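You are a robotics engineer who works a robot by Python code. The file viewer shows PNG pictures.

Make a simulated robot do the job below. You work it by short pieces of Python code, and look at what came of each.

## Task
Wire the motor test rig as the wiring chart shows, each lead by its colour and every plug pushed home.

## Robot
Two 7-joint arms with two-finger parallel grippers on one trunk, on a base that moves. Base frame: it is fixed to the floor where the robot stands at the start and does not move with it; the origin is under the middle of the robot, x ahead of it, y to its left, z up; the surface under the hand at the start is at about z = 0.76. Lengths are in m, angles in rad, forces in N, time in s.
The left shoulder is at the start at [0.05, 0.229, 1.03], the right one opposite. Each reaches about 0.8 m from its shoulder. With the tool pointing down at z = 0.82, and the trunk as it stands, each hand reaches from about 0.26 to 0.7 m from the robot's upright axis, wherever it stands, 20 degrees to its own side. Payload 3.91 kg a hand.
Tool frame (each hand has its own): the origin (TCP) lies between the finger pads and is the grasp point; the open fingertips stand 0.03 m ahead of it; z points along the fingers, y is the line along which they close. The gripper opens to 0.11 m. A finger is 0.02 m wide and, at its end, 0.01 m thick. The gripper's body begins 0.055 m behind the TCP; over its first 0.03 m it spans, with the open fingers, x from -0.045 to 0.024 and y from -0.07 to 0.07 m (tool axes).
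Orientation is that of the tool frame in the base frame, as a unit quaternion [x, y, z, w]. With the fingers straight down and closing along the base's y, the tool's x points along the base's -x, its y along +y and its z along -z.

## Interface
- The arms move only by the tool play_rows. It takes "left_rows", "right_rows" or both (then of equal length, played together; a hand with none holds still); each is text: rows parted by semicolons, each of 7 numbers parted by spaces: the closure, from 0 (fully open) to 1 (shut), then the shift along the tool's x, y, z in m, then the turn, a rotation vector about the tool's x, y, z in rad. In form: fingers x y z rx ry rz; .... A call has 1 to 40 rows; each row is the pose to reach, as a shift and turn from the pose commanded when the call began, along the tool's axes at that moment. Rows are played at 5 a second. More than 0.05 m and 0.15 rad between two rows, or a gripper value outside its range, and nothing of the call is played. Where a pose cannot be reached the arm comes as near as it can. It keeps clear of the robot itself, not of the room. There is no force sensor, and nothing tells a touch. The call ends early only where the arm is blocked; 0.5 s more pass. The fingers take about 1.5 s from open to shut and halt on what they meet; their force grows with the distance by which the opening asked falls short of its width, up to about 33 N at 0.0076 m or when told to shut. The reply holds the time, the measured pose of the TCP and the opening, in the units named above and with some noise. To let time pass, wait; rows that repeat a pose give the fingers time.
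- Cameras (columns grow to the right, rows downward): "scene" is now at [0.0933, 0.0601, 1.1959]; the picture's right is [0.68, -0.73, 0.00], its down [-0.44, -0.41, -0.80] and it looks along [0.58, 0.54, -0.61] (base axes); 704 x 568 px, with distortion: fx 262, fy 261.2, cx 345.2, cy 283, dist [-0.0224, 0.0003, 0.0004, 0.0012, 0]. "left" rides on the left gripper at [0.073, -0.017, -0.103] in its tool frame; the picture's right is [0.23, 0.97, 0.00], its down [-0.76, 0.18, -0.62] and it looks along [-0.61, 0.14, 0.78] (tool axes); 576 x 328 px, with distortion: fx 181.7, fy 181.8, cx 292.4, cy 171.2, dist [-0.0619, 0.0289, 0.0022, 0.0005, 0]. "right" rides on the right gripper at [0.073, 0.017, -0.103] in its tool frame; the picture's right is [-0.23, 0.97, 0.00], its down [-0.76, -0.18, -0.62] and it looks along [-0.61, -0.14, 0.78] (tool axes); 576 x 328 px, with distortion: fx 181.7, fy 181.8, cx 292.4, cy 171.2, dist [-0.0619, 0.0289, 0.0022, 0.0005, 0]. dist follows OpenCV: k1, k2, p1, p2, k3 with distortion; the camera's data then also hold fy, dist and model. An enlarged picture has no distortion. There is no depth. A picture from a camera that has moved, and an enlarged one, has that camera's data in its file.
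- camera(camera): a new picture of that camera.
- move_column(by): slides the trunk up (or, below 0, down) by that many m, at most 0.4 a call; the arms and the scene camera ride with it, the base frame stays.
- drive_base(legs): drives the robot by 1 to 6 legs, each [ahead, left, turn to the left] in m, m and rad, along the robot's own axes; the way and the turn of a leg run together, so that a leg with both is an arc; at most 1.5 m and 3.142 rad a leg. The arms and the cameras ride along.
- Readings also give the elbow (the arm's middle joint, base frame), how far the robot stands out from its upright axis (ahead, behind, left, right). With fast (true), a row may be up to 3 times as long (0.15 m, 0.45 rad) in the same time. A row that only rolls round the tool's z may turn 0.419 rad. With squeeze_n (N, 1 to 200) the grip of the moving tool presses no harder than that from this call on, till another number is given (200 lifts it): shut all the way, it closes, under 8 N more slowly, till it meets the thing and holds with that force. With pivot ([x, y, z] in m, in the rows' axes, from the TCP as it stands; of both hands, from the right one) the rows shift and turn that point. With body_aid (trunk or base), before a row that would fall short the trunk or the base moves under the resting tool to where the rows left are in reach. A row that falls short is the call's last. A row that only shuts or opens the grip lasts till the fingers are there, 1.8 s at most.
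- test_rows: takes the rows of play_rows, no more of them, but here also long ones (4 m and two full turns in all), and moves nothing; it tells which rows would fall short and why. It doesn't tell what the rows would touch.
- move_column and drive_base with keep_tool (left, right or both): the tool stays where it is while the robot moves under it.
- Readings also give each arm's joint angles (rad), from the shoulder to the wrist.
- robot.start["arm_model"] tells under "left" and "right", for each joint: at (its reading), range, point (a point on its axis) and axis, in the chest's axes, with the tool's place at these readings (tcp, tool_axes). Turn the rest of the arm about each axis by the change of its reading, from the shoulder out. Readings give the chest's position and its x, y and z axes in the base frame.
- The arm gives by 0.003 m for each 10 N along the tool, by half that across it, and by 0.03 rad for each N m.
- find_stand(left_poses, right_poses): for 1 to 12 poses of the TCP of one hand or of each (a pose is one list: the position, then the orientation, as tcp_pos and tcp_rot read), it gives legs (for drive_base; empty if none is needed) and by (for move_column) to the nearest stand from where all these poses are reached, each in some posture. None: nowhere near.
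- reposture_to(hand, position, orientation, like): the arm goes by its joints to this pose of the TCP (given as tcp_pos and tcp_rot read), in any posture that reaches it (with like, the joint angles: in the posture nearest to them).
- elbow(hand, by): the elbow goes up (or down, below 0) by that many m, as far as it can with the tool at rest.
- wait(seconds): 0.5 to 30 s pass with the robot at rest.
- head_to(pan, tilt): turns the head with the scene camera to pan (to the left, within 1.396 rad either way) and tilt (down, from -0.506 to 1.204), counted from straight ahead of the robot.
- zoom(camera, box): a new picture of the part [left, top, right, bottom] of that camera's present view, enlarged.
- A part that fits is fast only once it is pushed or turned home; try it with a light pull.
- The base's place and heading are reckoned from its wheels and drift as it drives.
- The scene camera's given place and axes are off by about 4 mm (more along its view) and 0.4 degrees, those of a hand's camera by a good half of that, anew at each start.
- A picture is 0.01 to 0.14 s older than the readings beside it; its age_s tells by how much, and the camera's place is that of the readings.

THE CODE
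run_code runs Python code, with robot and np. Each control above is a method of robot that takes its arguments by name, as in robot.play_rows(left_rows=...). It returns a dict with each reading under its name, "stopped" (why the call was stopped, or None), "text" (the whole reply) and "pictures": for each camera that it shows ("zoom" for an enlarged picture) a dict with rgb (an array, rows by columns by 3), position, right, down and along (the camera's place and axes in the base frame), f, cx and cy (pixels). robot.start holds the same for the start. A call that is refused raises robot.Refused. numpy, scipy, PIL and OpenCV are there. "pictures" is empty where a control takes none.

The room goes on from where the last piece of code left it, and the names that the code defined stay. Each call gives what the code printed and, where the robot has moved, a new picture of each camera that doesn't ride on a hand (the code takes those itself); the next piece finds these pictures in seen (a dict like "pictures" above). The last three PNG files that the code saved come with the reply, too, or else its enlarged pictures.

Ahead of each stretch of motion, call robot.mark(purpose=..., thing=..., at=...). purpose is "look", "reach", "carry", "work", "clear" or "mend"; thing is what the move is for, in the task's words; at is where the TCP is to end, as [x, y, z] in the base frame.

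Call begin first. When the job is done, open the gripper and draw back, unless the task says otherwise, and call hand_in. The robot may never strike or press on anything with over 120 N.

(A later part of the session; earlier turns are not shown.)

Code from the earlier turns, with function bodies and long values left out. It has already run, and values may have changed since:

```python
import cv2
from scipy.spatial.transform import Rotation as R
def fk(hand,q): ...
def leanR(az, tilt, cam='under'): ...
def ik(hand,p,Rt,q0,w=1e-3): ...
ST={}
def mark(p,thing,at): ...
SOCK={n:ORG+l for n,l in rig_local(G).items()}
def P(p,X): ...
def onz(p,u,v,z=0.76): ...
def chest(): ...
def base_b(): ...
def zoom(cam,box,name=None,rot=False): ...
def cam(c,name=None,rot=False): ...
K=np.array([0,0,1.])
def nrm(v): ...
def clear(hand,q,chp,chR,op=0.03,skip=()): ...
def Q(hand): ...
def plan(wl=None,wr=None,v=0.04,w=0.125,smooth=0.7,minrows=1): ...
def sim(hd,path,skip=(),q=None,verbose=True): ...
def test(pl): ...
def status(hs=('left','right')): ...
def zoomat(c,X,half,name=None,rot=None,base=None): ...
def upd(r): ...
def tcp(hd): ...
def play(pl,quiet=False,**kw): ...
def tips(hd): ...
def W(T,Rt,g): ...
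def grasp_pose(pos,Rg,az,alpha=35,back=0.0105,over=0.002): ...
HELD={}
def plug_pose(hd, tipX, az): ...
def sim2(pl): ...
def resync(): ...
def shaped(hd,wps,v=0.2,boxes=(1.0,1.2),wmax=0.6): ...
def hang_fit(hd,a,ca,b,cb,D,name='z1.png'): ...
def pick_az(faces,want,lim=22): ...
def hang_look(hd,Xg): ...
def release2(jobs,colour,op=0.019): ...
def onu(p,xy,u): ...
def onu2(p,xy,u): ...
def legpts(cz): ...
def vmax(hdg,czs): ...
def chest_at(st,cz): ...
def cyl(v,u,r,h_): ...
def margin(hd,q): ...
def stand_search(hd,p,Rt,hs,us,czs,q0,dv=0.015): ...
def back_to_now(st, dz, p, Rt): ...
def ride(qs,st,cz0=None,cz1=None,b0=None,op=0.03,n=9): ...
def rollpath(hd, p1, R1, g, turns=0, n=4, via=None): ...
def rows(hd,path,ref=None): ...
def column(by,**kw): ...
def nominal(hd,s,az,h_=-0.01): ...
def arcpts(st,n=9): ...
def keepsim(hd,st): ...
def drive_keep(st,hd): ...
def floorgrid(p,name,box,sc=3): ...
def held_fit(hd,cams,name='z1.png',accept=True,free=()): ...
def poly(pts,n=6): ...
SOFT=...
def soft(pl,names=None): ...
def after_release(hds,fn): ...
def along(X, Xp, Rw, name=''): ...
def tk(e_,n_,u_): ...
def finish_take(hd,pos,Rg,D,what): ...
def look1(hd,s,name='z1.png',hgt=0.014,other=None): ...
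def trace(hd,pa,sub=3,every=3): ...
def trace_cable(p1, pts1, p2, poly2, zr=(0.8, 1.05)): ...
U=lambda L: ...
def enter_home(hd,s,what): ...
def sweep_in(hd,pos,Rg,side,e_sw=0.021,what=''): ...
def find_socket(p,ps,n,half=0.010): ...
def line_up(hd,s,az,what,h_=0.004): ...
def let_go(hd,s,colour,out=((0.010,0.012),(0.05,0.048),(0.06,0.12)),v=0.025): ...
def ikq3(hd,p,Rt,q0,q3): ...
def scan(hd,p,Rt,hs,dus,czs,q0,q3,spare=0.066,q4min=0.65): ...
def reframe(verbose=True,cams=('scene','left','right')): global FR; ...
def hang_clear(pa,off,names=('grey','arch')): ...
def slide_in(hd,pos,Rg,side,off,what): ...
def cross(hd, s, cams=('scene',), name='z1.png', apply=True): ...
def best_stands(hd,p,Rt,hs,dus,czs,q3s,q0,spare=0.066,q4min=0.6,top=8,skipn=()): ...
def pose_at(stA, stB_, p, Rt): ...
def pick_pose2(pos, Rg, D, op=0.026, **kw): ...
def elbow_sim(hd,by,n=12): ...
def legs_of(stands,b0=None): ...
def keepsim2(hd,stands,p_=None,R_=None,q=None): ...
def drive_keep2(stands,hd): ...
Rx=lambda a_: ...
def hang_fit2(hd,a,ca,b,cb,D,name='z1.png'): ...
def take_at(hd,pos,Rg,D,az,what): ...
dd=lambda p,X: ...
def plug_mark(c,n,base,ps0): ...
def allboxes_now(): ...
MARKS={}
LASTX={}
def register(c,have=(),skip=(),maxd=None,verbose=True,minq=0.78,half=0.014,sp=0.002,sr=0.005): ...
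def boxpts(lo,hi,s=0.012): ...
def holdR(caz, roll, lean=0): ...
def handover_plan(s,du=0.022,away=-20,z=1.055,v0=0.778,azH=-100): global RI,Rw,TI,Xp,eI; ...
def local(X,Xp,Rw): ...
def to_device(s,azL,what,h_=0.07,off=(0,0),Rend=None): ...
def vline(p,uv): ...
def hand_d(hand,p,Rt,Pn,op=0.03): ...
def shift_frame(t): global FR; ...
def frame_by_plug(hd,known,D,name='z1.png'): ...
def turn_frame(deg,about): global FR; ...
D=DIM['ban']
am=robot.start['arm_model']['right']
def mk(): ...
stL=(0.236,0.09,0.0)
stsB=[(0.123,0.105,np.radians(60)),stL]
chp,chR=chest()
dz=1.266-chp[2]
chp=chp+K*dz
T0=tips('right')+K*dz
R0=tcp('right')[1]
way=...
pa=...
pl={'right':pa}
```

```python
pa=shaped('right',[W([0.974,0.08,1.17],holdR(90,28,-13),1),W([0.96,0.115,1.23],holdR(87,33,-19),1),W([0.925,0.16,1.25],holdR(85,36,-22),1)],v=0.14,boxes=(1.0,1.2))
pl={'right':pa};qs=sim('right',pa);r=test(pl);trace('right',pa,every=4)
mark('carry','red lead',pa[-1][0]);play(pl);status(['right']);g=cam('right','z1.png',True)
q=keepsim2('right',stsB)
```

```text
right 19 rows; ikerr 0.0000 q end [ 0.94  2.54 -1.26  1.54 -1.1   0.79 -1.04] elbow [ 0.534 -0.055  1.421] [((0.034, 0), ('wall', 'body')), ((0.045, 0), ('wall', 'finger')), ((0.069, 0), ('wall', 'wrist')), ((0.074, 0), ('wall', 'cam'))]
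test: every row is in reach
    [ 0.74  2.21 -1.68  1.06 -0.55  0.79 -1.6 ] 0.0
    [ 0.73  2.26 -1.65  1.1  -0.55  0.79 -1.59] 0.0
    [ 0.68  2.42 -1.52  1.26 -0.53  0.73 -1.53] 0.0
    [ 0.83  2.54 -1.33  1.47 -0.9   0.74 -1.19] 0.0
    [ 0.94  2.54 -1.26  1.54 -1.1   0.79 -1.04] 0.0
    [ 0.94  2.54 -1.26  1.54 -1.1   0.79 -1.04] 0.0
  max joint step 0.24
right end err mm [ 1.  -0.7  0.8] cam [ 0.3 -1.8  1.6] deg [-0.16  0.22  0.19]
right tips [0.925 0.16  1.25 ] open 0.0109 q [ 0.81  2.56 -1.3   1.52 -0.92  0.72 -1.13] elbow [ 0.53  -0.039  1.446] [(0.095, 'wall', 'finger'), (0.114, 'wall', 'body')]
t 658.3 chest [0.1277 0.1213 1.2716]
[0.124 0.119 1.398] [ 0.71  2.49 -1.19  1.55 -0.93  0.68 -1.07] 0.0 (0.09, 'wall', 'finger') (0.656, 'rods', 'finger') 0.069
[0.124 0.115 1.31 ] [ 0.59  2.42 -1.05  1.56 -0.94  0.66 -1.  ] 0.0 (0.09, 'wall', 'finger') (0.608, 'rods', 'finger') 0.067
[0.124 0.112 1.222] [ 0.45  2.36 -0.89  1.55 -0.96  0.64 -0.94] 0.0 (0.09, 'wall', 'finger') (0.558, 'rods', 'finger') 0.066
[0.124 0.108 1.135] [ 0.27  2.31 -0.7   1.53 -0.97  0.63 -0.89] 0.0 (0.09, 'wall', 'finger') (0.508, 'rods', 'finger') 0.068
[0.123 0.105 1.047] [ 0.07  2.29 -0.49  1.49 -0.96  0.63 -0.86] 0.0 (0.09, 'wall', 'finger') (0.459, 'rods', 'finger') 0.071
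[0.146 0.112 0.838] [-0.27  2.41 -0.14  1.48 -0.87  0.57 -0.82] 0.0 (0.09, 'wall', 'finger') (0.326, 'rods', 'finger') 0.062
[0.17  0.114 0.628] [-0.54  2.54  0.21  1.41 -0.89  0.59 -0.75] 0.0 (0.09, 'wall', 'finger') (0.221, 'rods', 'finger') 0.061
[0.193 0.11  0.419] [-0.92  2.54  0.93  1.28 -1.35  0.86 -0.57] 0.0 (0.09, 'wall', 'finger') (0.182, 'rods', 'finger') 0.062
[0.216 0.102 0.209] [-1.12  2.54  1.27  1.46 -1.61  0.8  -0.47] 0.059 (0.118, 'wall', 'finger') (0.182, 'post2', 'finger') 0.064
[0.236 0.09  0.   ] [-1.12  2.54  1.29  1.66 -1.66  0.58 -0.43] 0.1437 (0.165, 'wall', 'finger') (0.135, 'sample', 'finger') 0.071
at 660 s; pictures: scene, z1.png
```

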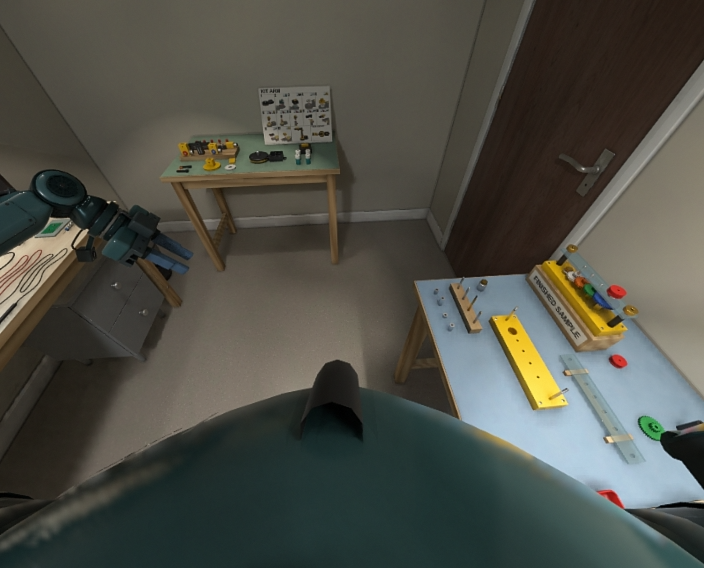

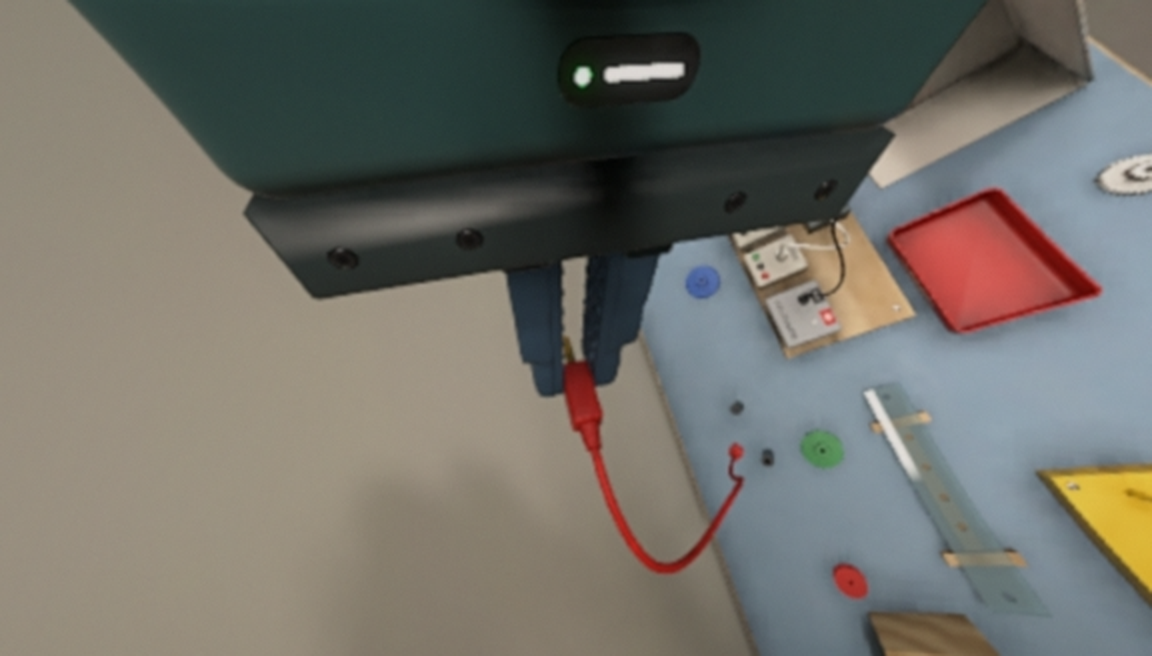

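```python
for by in (-0.12,-0.17):
    q=elbow_sim('right',by);print(by,q.round(2));q=keepsim2('right',stsB,q=q)
```

```text
-0.12 [ 1.35  2.41 -1.14  1.54 -1.53  1.15 -0.92]
[0.124 0.119 1.398] [ 1.3   2.28 -1.09  1.55 -1.55  1.14 -0.87] 0.0 (0.09, 'wall', 'finger') (0.656, 'rods', 'finger') 0.069
[0.124 0.115 1.31 ] [ 1.24  2.15 -1.02  1.56 -1.59  1.14 -0.81] 0.0 (0.09, 'wall', 'finger') (0.608, 'rods', 'finger') 0.067
[0.124 0.112 1.222] [ 1.19  2.01 -0.93  1.55 -1.64  1.17 -0.75] 0.0 (0.09, 'wall', 'finger') (0.558, 'rods', 'finger') 0.066
[0.124 0.108 1.135] [ 1.16  1.83 -0.82  1.53 -1.73  1.24 -0.72] 0.0 (0.09, 'wall', 'finger') (0.508, 'rods', 'finger') 0.068
[0.123 0.105 1.047] [ 1.19  1.62 -0.75  1.49 -1.86  1.35 -0.72] 0.0 (0.09, 'wall', 'finger') (0.459, 'rods', 'finger') 0.071
[0.146 0.112 0.838] [ 1.34  1.26 -0.8   1.48 -2.02  1.46 -0.69] 0.0 (0.09, 'wall', 'finger') (0.326, 'rods', 'finger') 0.062
[0.17  0.114 0.628] [ 1.44  0.93 -0.88  1.41 -2.09  1.48 -0.67] 0.0 (0.09, 'wall', 'finger') (0.221, 'rods', 'finger') 0.061
[0.193 0.11  0.419] [ 1.51  0.61 -0.95  1.28 -2.13  1.45 -0.68] 0.0 (0.09, 'wall', 'finger') (0.182, 'rods', 'finger') 0.062
[0.216 0.102 0.209] [ 1.56  0.29 -1.01  1.09 -2.14  1.39 -0.71] 0.0 (0.09, 'wall', 'finger') (0.182, 'post2', 'finger') 0.064
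[0.236 0.09  0.   ] [ 1.63 -0.07 -1.03  0.82 -2.13  1.3  -0.8 ] 0.0 (0.09, 'wall', 'finger') (0.135, 'sample', 'finger') 0.071
-0.17 [ 1.59  2.32 -1.1   1.54 -1.72  1.34 -0.93]
[0.124 0.119 1.398] [ 1.56  2.2  -1.1   1.55 -1.73  1.32 -0.88] 0.0 (0.09, 'wall', 'finger') (0.656, 'rods', 'finger') 0.069
[0.124 0.115 1.31 ] [ 1.53  2.07 -1.09  1.56 -1.75  1.32 -0.82] 0.0 (0.09, 'wall', 'finger') (0.608, 'rods', 'finger') 0.067
[0.124 0.112 1.222] [ 1.51  1.93 -1.07  1.55 -1.79  1.32 -0.78] 0.0 (0.09, 'wall', 'finger') (0.558, 'rods', 'finger') 0.066
[0.124 0.108 1.135] [ 1.5   1.77 -1.05  1.53 -1.83  1.34 -0.74] 0.0 (0.09, 'wall', 'finger') (0.508, 'rods', 'finger') 0.068
[0.123 0.105 1.047] [ 1.5   1.61 -1.04  1.49 -1.88  1.36 -0.73] 0.0 (0.09, 'wall', 'finger') (0.459, 'rods', 'finger') 0.071
[0.146 0.112 0.838] [-0.27  2.17  0.13  1.48 -1.27  0.78 -0.64] 0.0 (0.09, 'wall', 'finger') (0.326, 'rods', 'finger') 0.062
[0.17  0.114 0.628] [-0.58  2.42  0.39  1.41 -1.13  0.7  -0.64] 0.0 (0.09, 'wall', 'finger') (0.221, 'rods', 'finger') 0.061
[0.193 0.11  0.419] [-0.92  2.54  0.93  1.28 -1.35  0.86 -0.57] 0.0 (0.09, 'wall', 'finger') (0.182, 'rods', 'finger') 0.062
[0.216 0.102 0.209] [-1.12  2.54  1.27  1.46 -1.61  0.8  -0.47] 0.059 (0.118, 'wall', 'finger') (0.182, 'post2', 'finger') 0.064
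[0.236 0.09  0.   ] [-1.12  2.54  1.29  1.66 -1.66  0.58 -0.43] 0.1437 (0.165, 'wall', 'finger') (0.135, 'sample', 'finger') 0.071
at 660 s; pictures: none, as the robot has not moved
```

```python
mark('carry','red lead to the rig',tcp('right')[0])
upd(robot.elbow(hand='right',by=-0.145));print(Q('right').round(2))
r=upd(robot.drive_base(legs=legs_of(stsB)[0],keep_tool='right'));resync();print(r.get('stopped'),base_b());status()
c=zoomat('scene',[0.85,0.22,0.95],130,'z1.png')
```

```text
[ 1.47  2.36 -1.11  1.52 -1.63  1.25 -0.94]
STOPPED stopped in leg 2: the robot was blocked (the scanner: something stands in the base's way); the commanded pose is now the measured one
stopped in leg 2: the robot was blocked (the scanner: something stands in the base's way); the commanded pose is now the measured one [0.162  0.1116 0.7302]
left tips [0.3139 0.6975 1.0282] open 0.0327 q [ 1.1   1.16 -1.13  1.42  1.96 -1.33 -1.24] elbow [-0.043  0.609  1.216] [(0.263, 'rods', 'finger'), (0.329, 'rods', 'body')]
right tips [0.9258 0.1685 1.2509] open 0.0109 q [ 1.42  1.06 -0.86  1.44 -2.06  1.48 -0.68] elbow [ 0.654 -0.114  1.26 ] [(0.096, 'wall', 'finger'), (0.114, 'wall', 'body')]
t 672.1 chest [0.1633 0.1134 1.271 ]
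at 672 s; pictures: scene, z1.png
```

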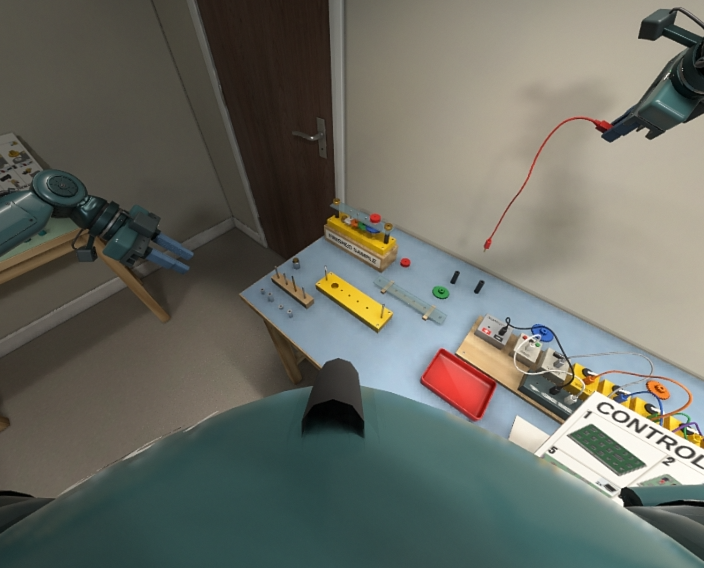

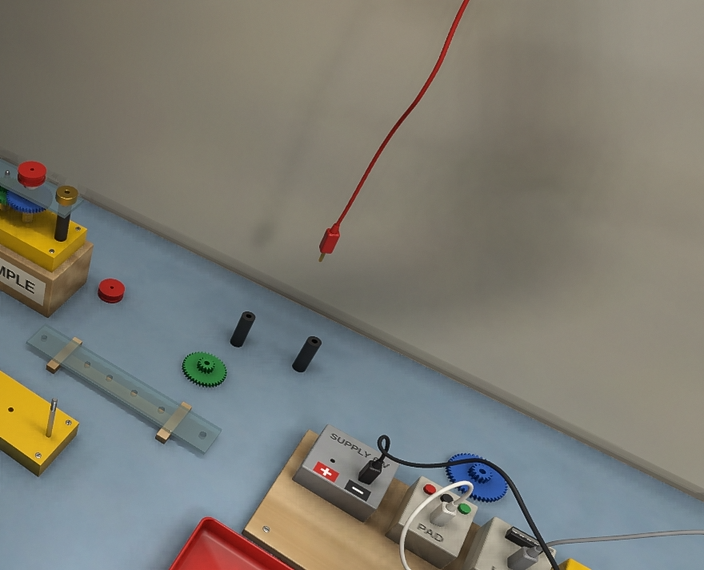

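```python
print(P(c,SOCK['S+']),onz(c,332,461,z=0.8003))
g=zoomat('scene',[0.75,0.06,0.80],60,'z1.png');print(P(g,SOCK['S+']),P(g,SOCK['V+']))
ps,obs=register('scene',half=0.025,sp=0.01,sr=0.015);print([o_[1] for o_ in obs])
print({k:v for k,v in ST.items() if 'out' in k})
```

```text
[338.5954 460.7231] [0.7822 0.1419 0.8003]
[207.5183 126.118 ] [489.5908 454.2301]
scene reg shift mm [ 3.5 -1.8 -3.1] deg [ 0.08 -0.17 -0.44] V+(0.92,0.0px) S+(0.93,0.0px)
['V+', 'S+']
{'stands out': [0.621, 0.295, 0.568, 0.559], "left joints allow a turn about the tool's z of": [1.745, -4.363], "right joints allow a turn about the tool's z of": [4.014, -1.92]}
at 672 s; pictures: z1.png
```

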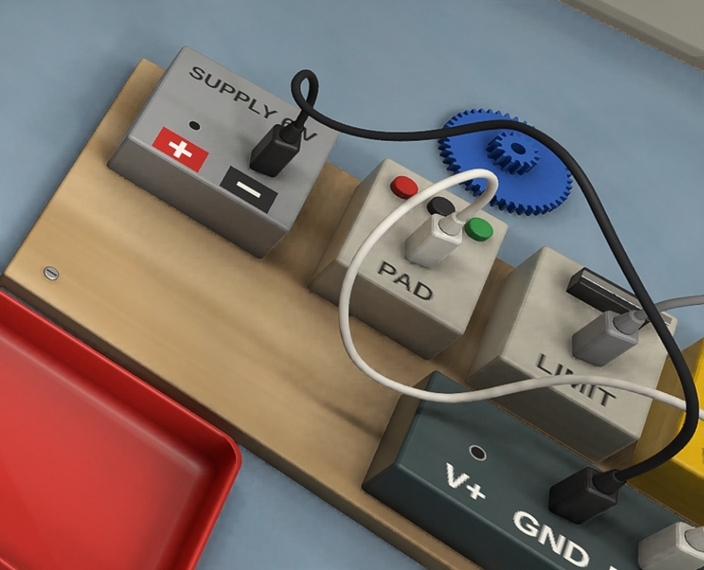

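```python
a_=np.array([onz(g,*uv,z=0.8003) for uv in ((194.5,125.5),(478,452.5))]);b_=np.array([SOCK['S+'],SOCK['V+']]);print((b_-a_).round(4))
shift_frame((b_-a_).mean(0));print(base_b())
sts=[(0.163,0.102,np.radians(22)),stL];print([round(vmax(s_[2],[1.27])-s_[0],3) for s_ in legs_of(sts)[1]])
q=keepsim2('right',sts)
mark('carry','red lead to the rig',tcp('right')[0])
r=upd(robot.drive_base(legs=legs_of(sts)[0],keep_tool='right'));resync();print(r.get('stopped'),base_b());status()
g=zoomat('scene',[0.75,0.06,0.80],60,'z1.png');ps,obs=register('scene',half=0.025,sp=0.01,sr=0.015)
```

```text
[[ 0.0038 -0.0048  0.    ]
 [ 0.0024 -0.0037  0.    ]]
[0.1651 0.1074 0.7302]
[np.float64(0.061), np.float64(0.07), np.float64(0.08), np.float64(0.088), np.float64(0.097), np.float64(0.09), np.float64(0.084), np.float64(0.08), np.float64(0.075), np.float64(0.071)]
[0.165 0.106 0.661] [ 1.45  0.95 -0.88  1.37 -2.09  1.47 -0.69] 0.0 (0.086, 'wall', 'finger') (0.235, 'rods', 'finger') 0.061
[0.164 0.105 0.592] [ 1.48  0.82 -0.91  1.29 -2.11  1.45 -0.71] 0.0 (0.086, 'wall', 'finger') (0.211, 'rods', 'finger') 0.07
[0.164 0.104 0.522] [ 1.51  0.7  -0.93  1.2  -2.12  1.43 -0.74] 0.0 (0.086, 'wall', 'finger') (0.194, 'rods', 'finger') 0.08
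[0.164 0.103 0.453] [ 1.54  0.58 -0.96  1.1  -2.13  1.4  -0.78] 0.0 (0.086, 'wall', 'finger') (0.184, 'rods', 'finger') 0.088
[0.163 0.102 0.384] [ 1.57  0.45 -0.97  0.98 -2.13  1.36 -0.82] 0.0 (0.086, 'wall', 'finger') (0.181, 'rods', 'finger') 0.097
[0.178 0.102 0.307] [ 1.58  0.35 -0.99  0.96 -2.13  1.35 -0.81] 0.0 (0.086, 'wall', 'finger') (0.181, 'rods', 'finger') 0.09
[0.193 0.101 0.23 ] [ 1.59  0.24 -1.    0.92 -2.13  1.34 -0.81] 0.0 (0.086, 'wall', 'finger') (0.178, 'post2', 'finger') 0.084
[0.207 0.098 0.154] [ 1.61  0.13 -1.01  0.87 -2.12  1.32 -0.82] 0.0 (0.086, 'wall', 'finger') (0.171, 'sample', 'finger') 0.08
[0.222 0.095 0.077] [ 1.62  0.02 -1.02  0.82 -2.12  1.3  -0.82] 0.0 (0.086, 'wall', 'finger') (0.144, 'sample', 'finger') 0.075
[0.236 0.09  0.   ] [ 1.64 -0.09 -1.03  0.75 -2.11  1.28 -0.84] 0.0 (0.086, 'wall', 'finger') (0.135, 'sample', 'finger') 0.071
None [0.2359 0.0928 0.0042]
left tips [0.7363 0.4296 1.0269] open 0.0327 q [ 1.1   1.16 -1.13  1.42  1.96 -1.32 -1.24] elbow [0.415 0.598 1.216] [(0.133, 'sample', 'finger'), (0.164, 'sample', 'body')]
right tips [0.9288 0.1693 1.2502] open 0.0109 q [ 1.64 -0.1  -1.02  0.74 -2.12  1.28 -0.86] elbow [ 0.593 -0.086  1.304] [(0.092, 'wall', 'finger'), (0.11, 'wall', 'body')]
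t 678.9 chest [0.2381 0.0929 1.2733]
scene reg shift mm [-0.5 -1.6 -1.6] deg [ 0.19 -0.04 -0.74] V+(0.94,0.0px) S+(0.94,0.0px)
at 679 s; pictures: scene, z1.png
```

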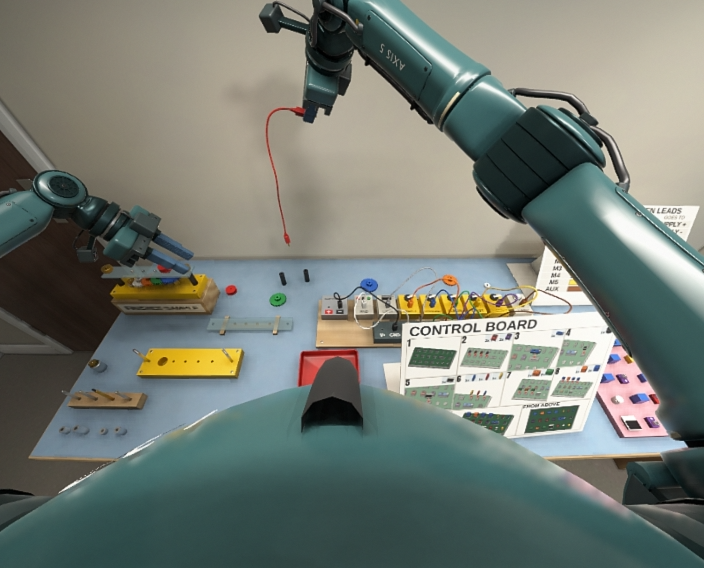

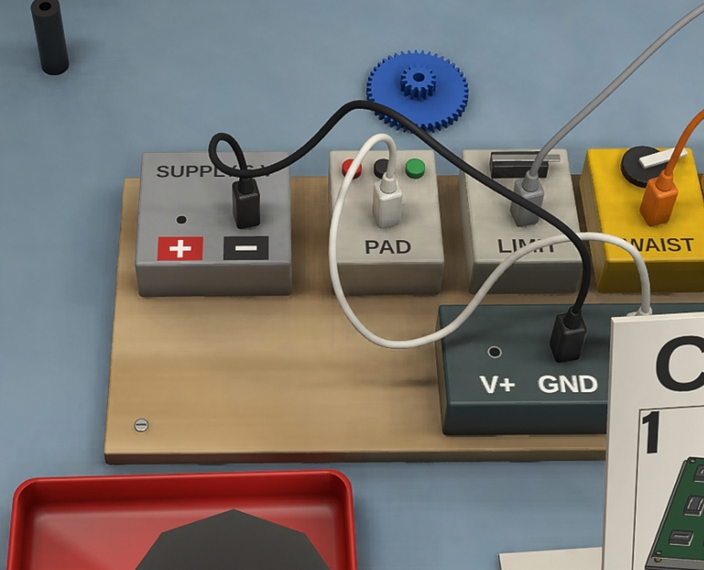

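```python
a_=np.array([onz(dict(g,pose=None) if False else g,*uv,z=0.8003) for uv in ((181,219.5),(494,351.5))]);print((b_-a_).round(4))
MARKS['scene']=['S-','PAD','LIMIT','WAIST','GND'];LASTX.pop('scene',None);reframe(cams=('scene',));reframe(cams=('scene',));register('scene');MARKS['scene']=[]
status()
pa=shaped('right',[W([0.845,0.18,1.275],holdR(85,38,-24),1),W([0.765,0.19,1.28],holdR(85,40,-25),1)],v=0.14)
pl={'right':pa};qs=sim2(pl);test(pl)
mark('carry','red lead',pa[-1][0]);play(pl);status()
a,b=hang_look('left',np.array([0.765,0.29,0.97]))
```

```text
[[-0.0001 -0.0052  0.    ]
 [-0.0024 -0.004  -0.    ]]
reframe [-2.4 -4.1] mm -0.83 deg from ['V+', 'S+', 'S-', 'PAD', 'LIMIT', 'WAIST', 'GND'] worst 0.7 mm base [ 0.2351  0.0956 -0.0103]
reframe [-0.1  0. ] mm -0.04 deg from ['V+', 'S+', 'S-', 'PAD', 'LIMIT', 'WAIST', 'GND'] worst 0.7 mm base [ 0.235   0.0959 -0.0109]
scene reg shift mm [ 0.2 -0.6 -0.2] deg [0.04 0.   0.02] V+(0.93,0.2px) S+(0.94,0.1px) S-(0.83,0.6px) PAD(0.73,1.4px) LIMIT(0.79,0.1px) WAIST(0.86,0.3px) GND(0.75,0.4px)
left tips [0.7404 0.4251 1.0269] open 0.0327 q [ 1.1   1.16 -1.13  1.42  1.96 -1.32 -1.24] elbow [0.422 0.598 1.216] [(0.134, 'sample', 'finger'), (0.165, 'sample', 'body')]
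right tips [0.929  0.1619 1.2502] open 0.0109 q [ 1.64 -0.1  -1.02  0.74 -2.12  1.28 -0.86] elbow [ 0.589 -0.089  1.304] [(0.093, 'wall', 'finger'), (0.111, 'wall', 'body')]
t 678.9 chest [0.2373 0.096  1.2733]
right 18 rows; ikerr 0.0000 q end [ 1.56  0.09 -1.04  1.62 -2.2   1.58 -0.31] elbow [ 0.595 -0.148  1.28 ] [((0.093, 0), ('wall', 'finger')), ((0.112, 0), ('wall', 'body')), ((0.163, 0), ('wall', 'wrist')), ((0.184, 0), ('wall', 'cam'))]
hands apart (0.273, 14, 'left', 'body') grip distance [0.4  0.39 0.39 0.38 0.36 0.36 0.35 0.35 0.35] max 0.397
test: every row is in reach
right end err mm [0.  0.3 0.6] cam [-1.  -0.4  1.1] deg [-0.07 -0.06 -0.16]
left tips [0.7404 0.4251 1.0269] open 0.0327 q [ 1.1   1.16 -1.13  1.42  1.96 -1.32 -1.25] elbow [0.419 0.6   1.218] [(0.134, 'sample', 'finger'), (0.164, 'sample', 'body')]
right tips [0.765 0.19  1.28 ] open 0.0109 q [ 1.56  0.09 -1.04  1.61 -2.19  1.57 -0.31] elbow [ 0.592 -0.148  1.283] [(0.197, 'chart', 'elb'), (0.197, 'chart', 'upper')]
t 682.9 chest [0.237  0.0951 1.2737]
moves px 7752
at 686 s; pictures: scene, z1.png
```

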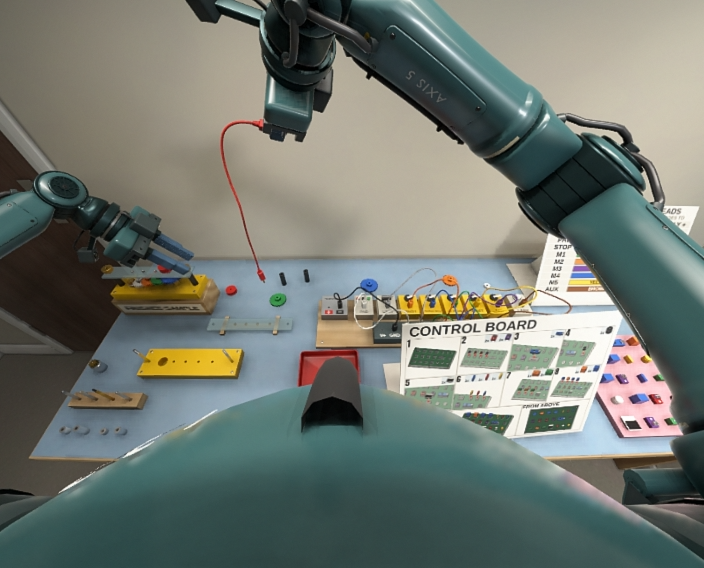

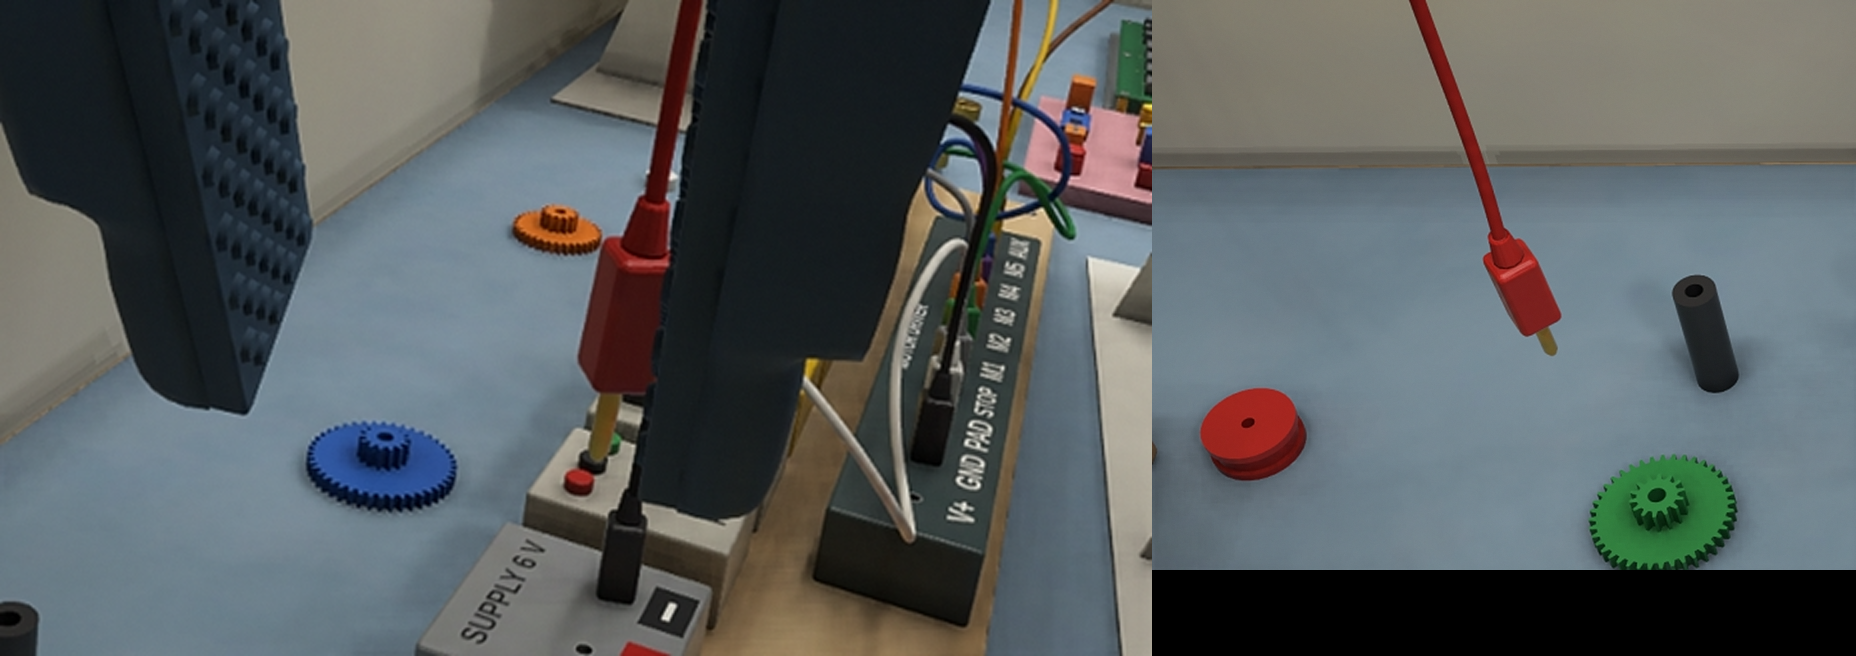

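```python
def redc(X):
    g=zoomat('scene',X,32);r_=g['rgb'].astype(int);m=(r_[...,0]>90)&(r_[...,0]>2.2*r_[...,1])&(r_[...,0]>2.2*r_[...,2]);m=cv2.erode(m.astype(np.uint8),np.ones((15,15)))>0
    n,lab,stt,cen=cv2.connectedComponentsWithStats(m.astype(np.uint8));i=1+np.argmin(np.linalg.norm(cen[1:]-[352,284],axis=1));return cen[i].round(1),stt[i,4],g['f']
for i in range(8): print(redc(np.array([0.765,0.285,0.975])))
```

```text
(array([326. , 272.2]), np.int32(582), 2842.8)
(array([326.3, 272.4]), np.int32(591), 2842.8)
(array([326.5, 272.5]), np.int32(598), 2842.8)
(array([326.1, 272.2]), np.int32(582), 2842.8)
(array([326.1, 272.2]), np.int32(580), 2842.8)
(array([326.2, 272.4]), np.int32(587), 2842.8)
(array([326.1, 272.2]), np.int32(580), 2842.8)
(array([326.3, 272.4]), np.int32(591), 2842.8)
at 686 s; pictures: 3522_zoom.png, 3524_zoom.png, 3526_zoom.png
```

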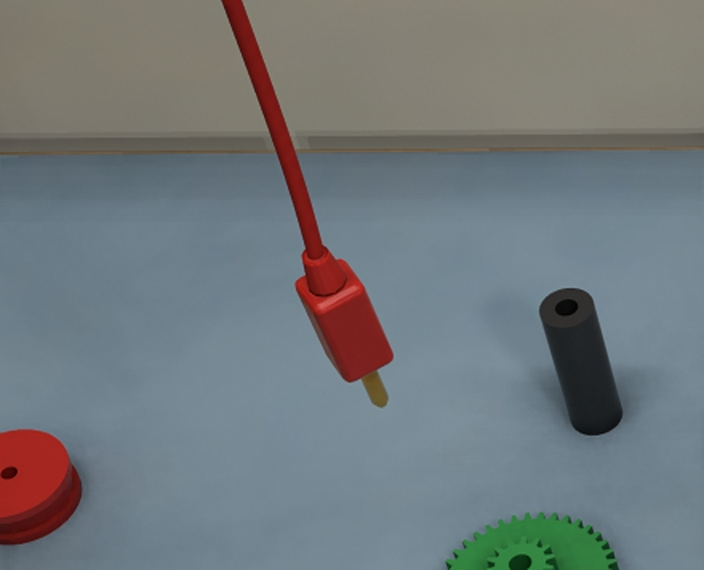

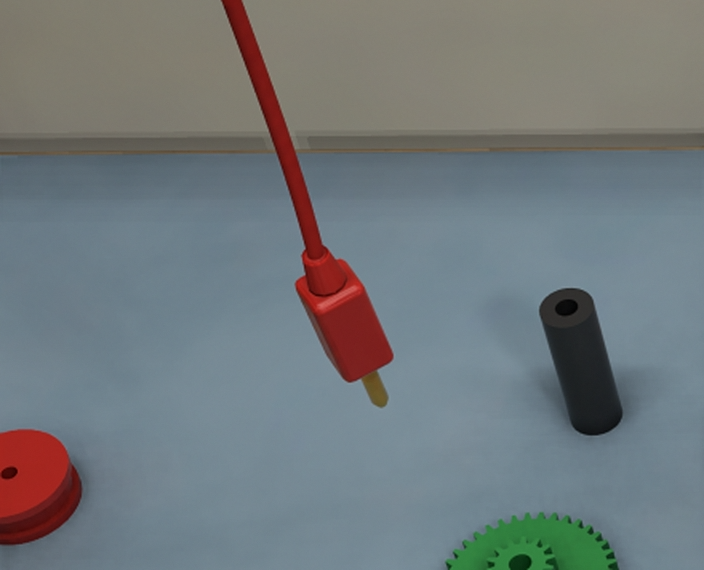

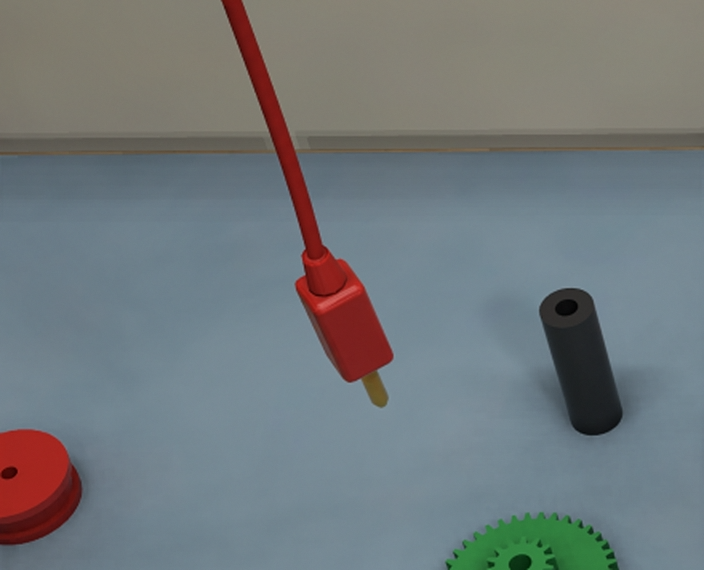

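```python
a,b=hang_look('left',np.array([0.765,0.29,0.97]))
```

```text
moves px 0
at 686 s; pictures: z1.png
```

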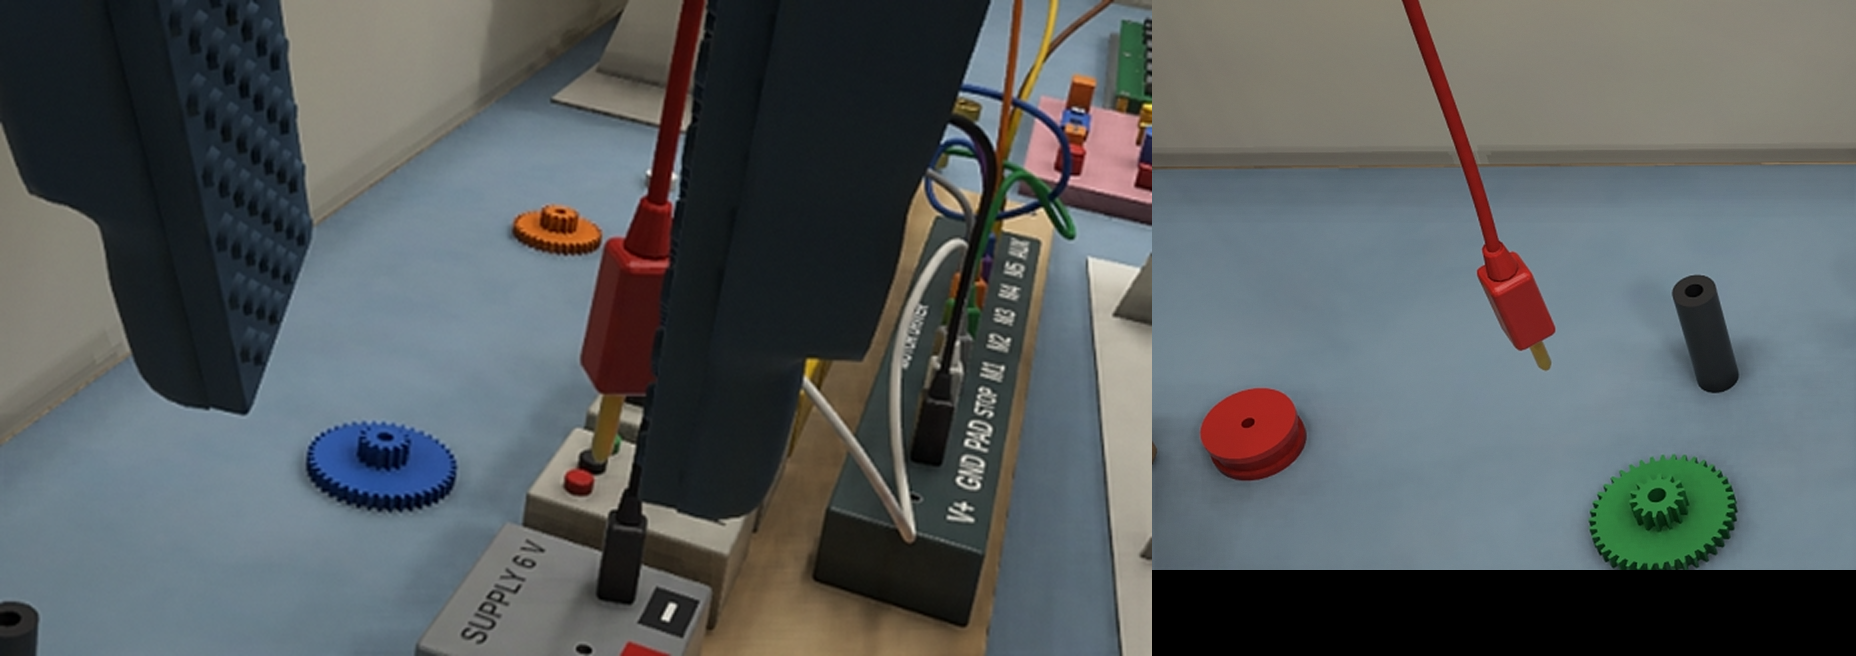

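```python
pos,Rg,fa=hang_fit('left',a,U([(600,464),(655,203)]),b,[(1546-1152,370),(1494-1152,247)],D)
az=pick_az(fa,100,15);print(az)
chp,chR=chest()
for az_ in (az,fa,fa+90):
    T,Rt=grasp_pose(pos,Rg,az_,35,0.0115,0.002);q,e=ik('left',chR.T@(T-0.03*Rt[:,2]-chp),chR.T@Rt,Q('left'));print(az_,q.round(2),round(e,4),clear('left',q,chp,chR)[:2])
```

```text
hanging [0.7567 0.2839 0.9588] axis [ 0.059 -0.022 -0.998] faces at 35 support 0.75 ray gap mm 1.0
115.0
115.0 [ 0.98  1.   -1.19  1.71  1.56 -0.89 -0.6 ] 0.0 [(0.161, 'post1', 'cam'), (0.174, 'sample', 'body')]
34.92297658315623 [ 1.26  0.49 -1.33  0.86  1.8  -1.75 -2.16] 0.0 [(0.137, 'wall', 'wrist'), (0.14, 'wall', 'cam')]
124.92297658315623 [ 0.91  1.01 -1.14  1.79  1.37 -0.86 -0.31] 0.0 [(0.156, 'post1', 'cam'), (0.179, 'sample', 'body')]
at 686 s; pictures: z1.png
```

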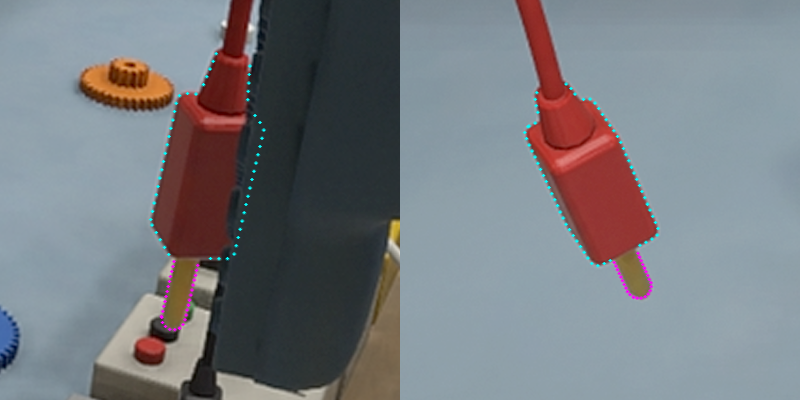

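```python
S=SOCK['V+']
for az_ in (100,110,120,130,140):
    out=[]
    for dv,dz in ((0,0.0),(-0.024,0.03)):
        Rt=leanR(az_,35);e_=nrm(-Rt[:,2]*[1,1,0]);T=S+K*(0.0155+dz)+[dv,0,0]-0.002*e_;p_=T-0.03*Rt[:,2];q,e=ik('left',chR.T@(p_-chp),chR.T@Rt,np.array([0.94,0.08,-1.5,1.06,1.3,-0.73,-0.51]))
        out.append((round(e,4),[c_ for c_ in clear('left',q,chp,chR,0.012) if c_[1] not in('driver','devices','knobs')][:2],{k:round(float(v),3) for k,v in hand_d('left',p_,Rt,SOFT['black'],0.012).items() if v<0.03},sum(min(hand_d('left',p_,Rt,x[None],0.012).values())<0.002 for x in SOFT['black'])))
    print(az_,q.round(2));[print('   ',o_) for o_ in out]
az=121
print(take_at('left',pos,Rg,D,az,'red lead'));status()
```

```text
100 [ 0.95  0.24 -1.51  1.37  1.17 -0.78 -0.3 ]
    (np.float64(0.0), [(0.066, 'tray', 'finger'), (0.07, 'tray', 'cam')], {'finger': 0.025, 'body': -0.017, 'wrist': -0.004}, np.int64(26))
    (np.float64(0.0), [(0.057, 'chart', 'body'), (0.079, 'chart', 'wrist')], {'finger': 0.021, 'body': -0.014, 'wrist': 0.02}, np.int64(13))
110 [ 0.87  0.25 -1.44  1.45  0.91 -0.82 -0.02]
    (np.float64(0.0), [(0.069, 'tray', 'finger'), (0.07, 'tray', 'cam')], {'finger': 0.024, 'body': -0.013, 'wrist': 0.005}, np.int64(16))
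    (np.float64(0.0), [(0.045, 'chart', 'body'), (0.067, 'chart', 'wrist')], {'finger': 0.026, 'body': -0.012}, np.int64(10))
120 [ 0.77  0.23 -1.35  1.5   0.68 -0.91  0.21]
    (np.float64(0.0), [(0.069, 'chart', 'body'), (0.07, 'tray', 'cam')], {'finger': 0.022, 'body': -0.005, 'wrist': 0.013}, np.int64(9))
    (np.float64(0.0), [(0.035, 'chart', 'body'), (0.054, 'chart', 'wrist')], {'finger': 0.029, 'body': -0.005}, np.int64(8))
130 [ 0.69  0.19 -1.29  1.53  0.48 -1.01  0.41]
    (np.float64(0.0), [(0.058, 'chart', 'wrist'), (0.065, 'chart', 'body')], {'finger': 0.02, 'body': 0.002, 'wrist': 0.019}, np.int64(1))
    (np.float64(0.0), [(0.03, 'chart', 'body'), (0.039, 'chart', 'wrist')], {'finger': 0.028, 'body': 0.003}, np.int64(0))
140 [ 0.63  0.15 -1.25  1.54  0.31 -1.1   0.59]
    (np.float64(0.0), [(0.038, 'chart', 'wrist'), (0.045, 'chart', 'fore')], {'finger': 0.018, 'body': 0.011, 'wrist': 0.024}, np.int64(0))
    (np.float64(0.0), [(0.023, 'chart', 'wrist'), (0.024, 'chart', 'body')], {'finger': 0.027, 'body': 0.01}, np.int64(0))
left 9 rows; ikerr 0.0000 q end [ 1.01  1.02 -1.25  1.76  1.47 -0.82 -0.42] elbow [0.446 0.577 1.184] [((0.136, 0), ('sample', 'finger')), ((0.157, 8), ('post1', 'cam')), ((0.159, 2), ('sample', 'body')), ((0.17, 4), ('post1', 'finger'))]
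hands apart (0.184, 8, 'left', 'wrist') grip distance [0.35 0.34 0.33 0.33 0.32 0.32 0.32 0.32 0.33] max 0.349
test: every row is in reach
left end err mm [-1.4  0.5 -0.6] cam [-0.8  0.2 -0.9] deg [0.35 0.15 0.11]
expected [ 8.2 -0.  38.3] seen [ 7.8  1.7 37.8] alpha 34.2 support 0.83
left held: front [ 7.76  0.35 38.32] alpha 34.9 side 0.0 support 0.76 open 0.011
True
left tips [0.7575 0.283  0.97  ] open 0.011 q [ 1.03  1.03 -1.27  1.76  1.48 -0.83 -0.41] elbow [0.447 0.576 1.187] [(0.157, 'post1', 'cam'), (0.177, 'sample', 'body')]
right tips [0.765 0.19  1.28 ] open 0.0109 q [ 1.57  0.09 -1.04  1.6  -2.19  1.57 -0.31] elbow [ 0.598 -0.15   1.279] [(0.196, 'chart', 'elb'), (0.196, 'chart', 'upper')]
t 689.7 chest [0.2367 0.0938 1.2707]
at 690 s; pictures: scene, z2.png, z3.png
```

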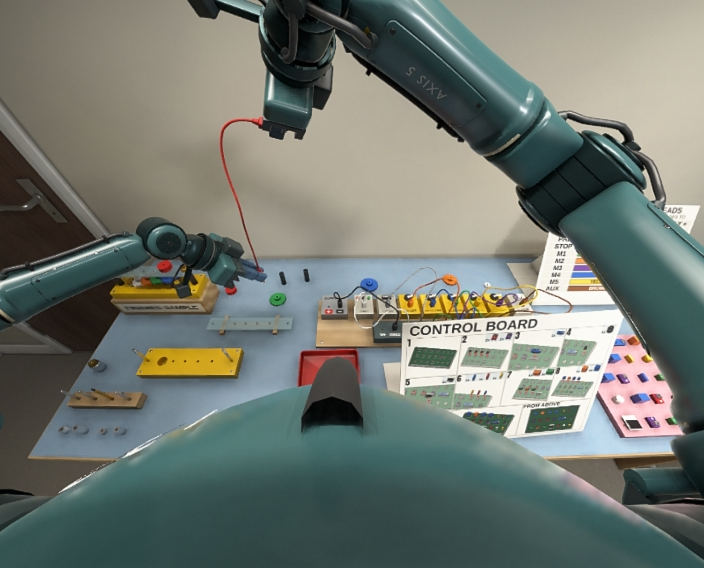

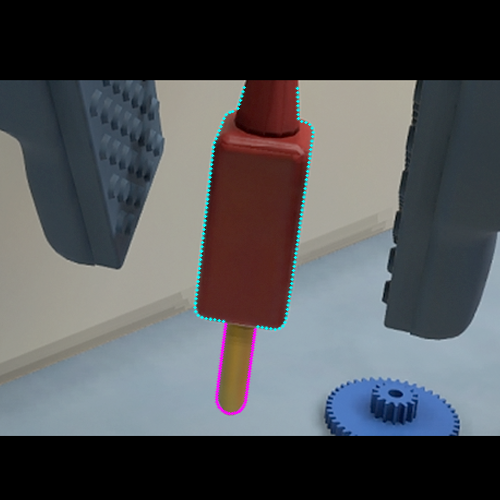

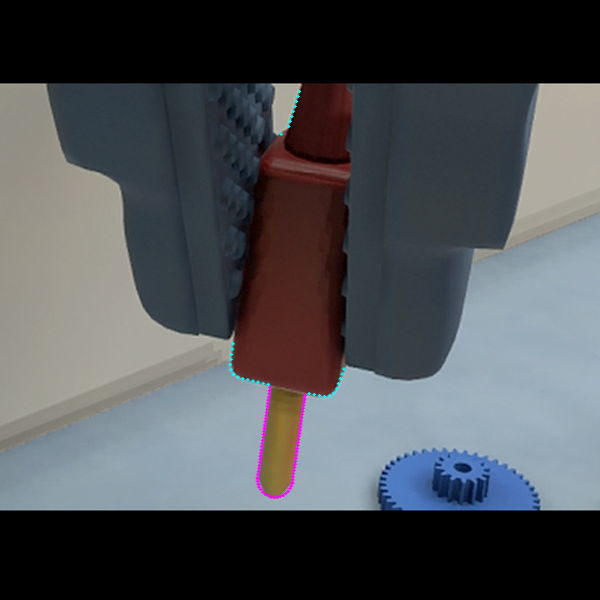

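```python
MARKS['scene']=['S-','LIMIT','WAIST','GND'];MARKS['left']=['S-','GND','LIMIT'];LASTX.pop('left',None);LASTX.pop('scene',None)
oL=held_fit('left',['scene'],accept=False);l=cam('left','z2.png',True)
```

```text
left reg shift mm [ 1.8 -1.2 -0.7] deg [-0.09  0.05 -0.06] V+(0.85,0.2px) S+(0.93,0.3px) S-(0.87,0.9px) GND(0.75,0.5px) LIMIT(0.71,0.7px)
scene reg shift mm [ 0.4 -0.1 -0.3] deg [ 0.02  0.02 -0.01] V+(0.94,0.2px) S+(0.94,0.1px) S-(0.84,0.2px) LIMIT(0.81,0.5px) WAIST(0.86,0.3px) GND(0.77,0.3px)
left in tool [ 8.1   0.22 37.34] was [ 7.76  0.35 38.32] alpha 33.7 axis [ 0.072 -0.038 -0.997] support [0.74, 0.55]
at 690 s; pictures: z1.png, z2.png
```

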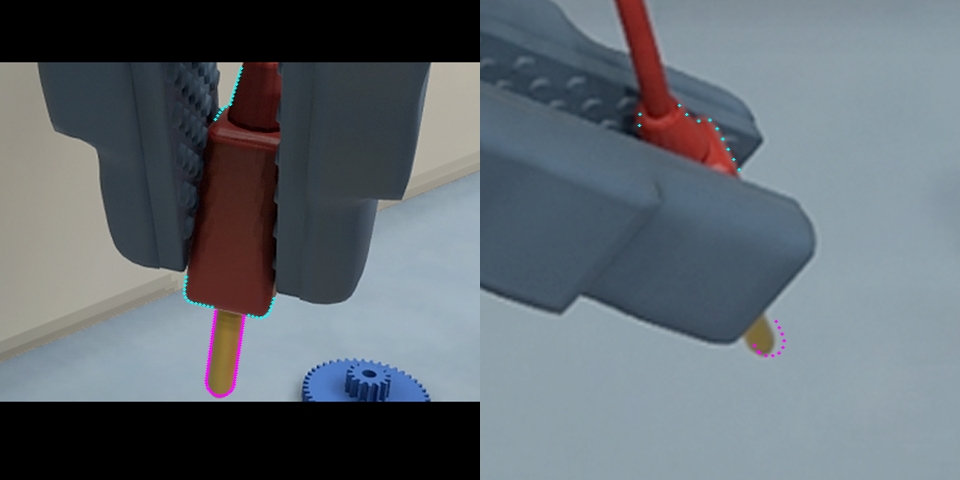

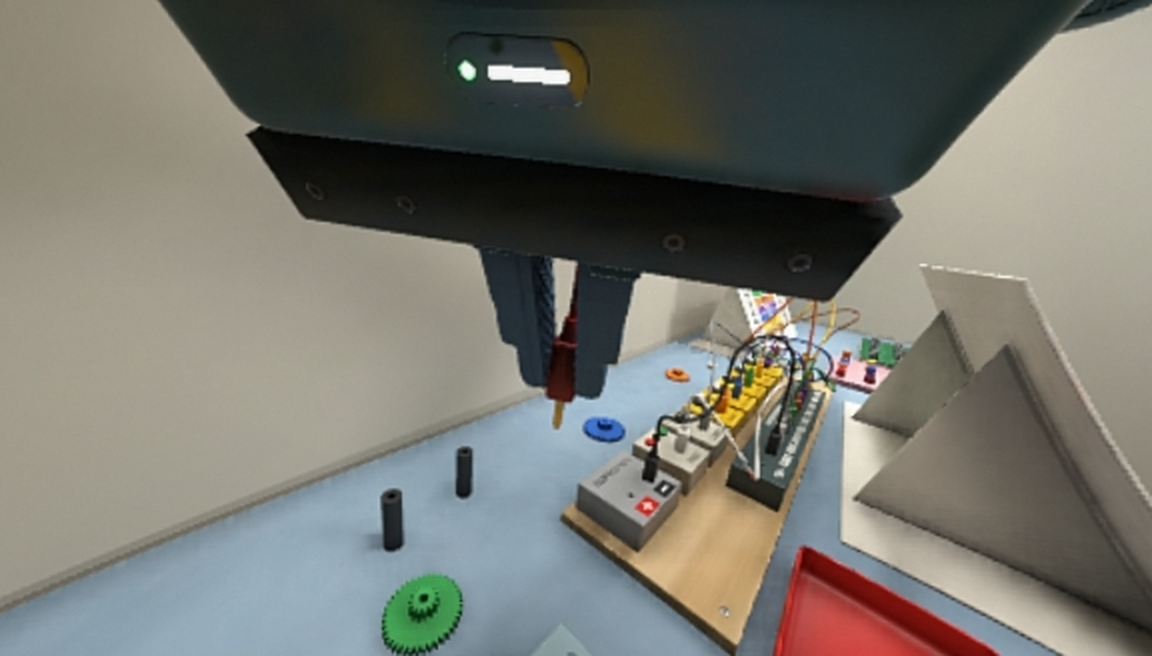

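```python
HELD['left'].update(pos=oL[1],R=R.from_matrix([oL[2],HELD['left']['R']]).mean().as_matrix())
MARKS['scene']=[];S=SOCK['V+'];azL=112
pL,RLp=plug_pose('left',S+[-0.026,0.085,0.075],azL)
RH=leanR(-100,52,'top');pH=W([0.755,-0.03,1.125],RH,1)[0]
wr=rollpath('right',pH,RH,1,turns=0,via=[np.array([0.74,0.115,1.27]),np.array([0.735,0.05,1.23]),np.array([0.74,-0.005,1.185])])
R0=tcp('left')[1];Rm=R.from_matrix([R0,RLp]).mean().as_matrix()
wl=[W([0.73,0.245,0.972],Rm,1),W([0.70,0.19,0.96],Rm,1),W([0.685,0.13,0.935],RLp,1),(pL,RLp,1)]
pl=plan(wl=wl,wr=wr,v=0.035,w=0.13);qs=sim2(pl);test(pl);soft(pl,['arch','black','white'])
print([np.round(p_+0.03*R_[:,2],3) for p_,R_,g_ in pl['left']][::2]);print([np.round(p_+0.03*R_[:,2],3) for p_,R_,g_ in pl['right']][::2])
```

```text
roll 30
left 11 rows; ikerr 0.0000 q end [ 0.96  0.54 -1.42  1.76  1.02 -0.9   0.03] elbow [0.52  0.462 1.116] [((0.087, 10), ('chart', 'body')), ((0.111, 10), ('tray', 'finger')), ((0.115, 10), ('devices', 'finger')), ((0.115, 10), ('driver', 'finger'))]
right 11 rows; ikerr 0.0000 q end [ 0.89  0.68 -0.58  1.64 -1.46  1.4  -0.74] elbow [ 0.485 -0.326  1.129] [((0.082, 10), ('chart', 'elb')), ((0.097, 7), ('chart', 'upper')), ((0.099, 10), ('chart', 'fore')), ((0.145, 10), ('chart', 'body'))]
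hands apart (0.164, 10, 'left', 'wrist') grip distance [0.32 0.31 0.31 0.3  0.29 0.28 0.28 0.27 0.26 0.26 0.26] max 0.322
test: every row is in reach
left arch (0.198, 10, 'finger') end (0.198, 10, 'finger')
left black (0.042, 9, 'finger') end (0.043, 10, 'finger')
left white (0.061, 10, 'finger') end (0.061, 10, 'finger')
right arch (0.156, 10, 'body') end (0.156, 10, 'body')
right black (0.183, 10, 'finger') end (0.183, 10, 'finger')
right white (0.242, 10, 'finger') end (0.242, 10, 'finger')
[array([0.754, 0.278, 0.97 ]), array([0.733, 0.248, 0.971]), array([0.709, 0.205, 0.963]), array([0.691, 0.154, 0.945]), array([0.686, 0.102, 0.919]), array([0.686, 0.073, 0.903])]
[array([0.764, 0.182, 1.276]), array([0.757, 0.137, 1.252]), array([0.75 , 0.085, 1.22 ]), array([0.748, 0.037, 1.183]), array([ 0.752, -0.007,  1.145]), array([ 0.755, -0.03 ,  1.125])]
at 690 s; pictures: scene
```

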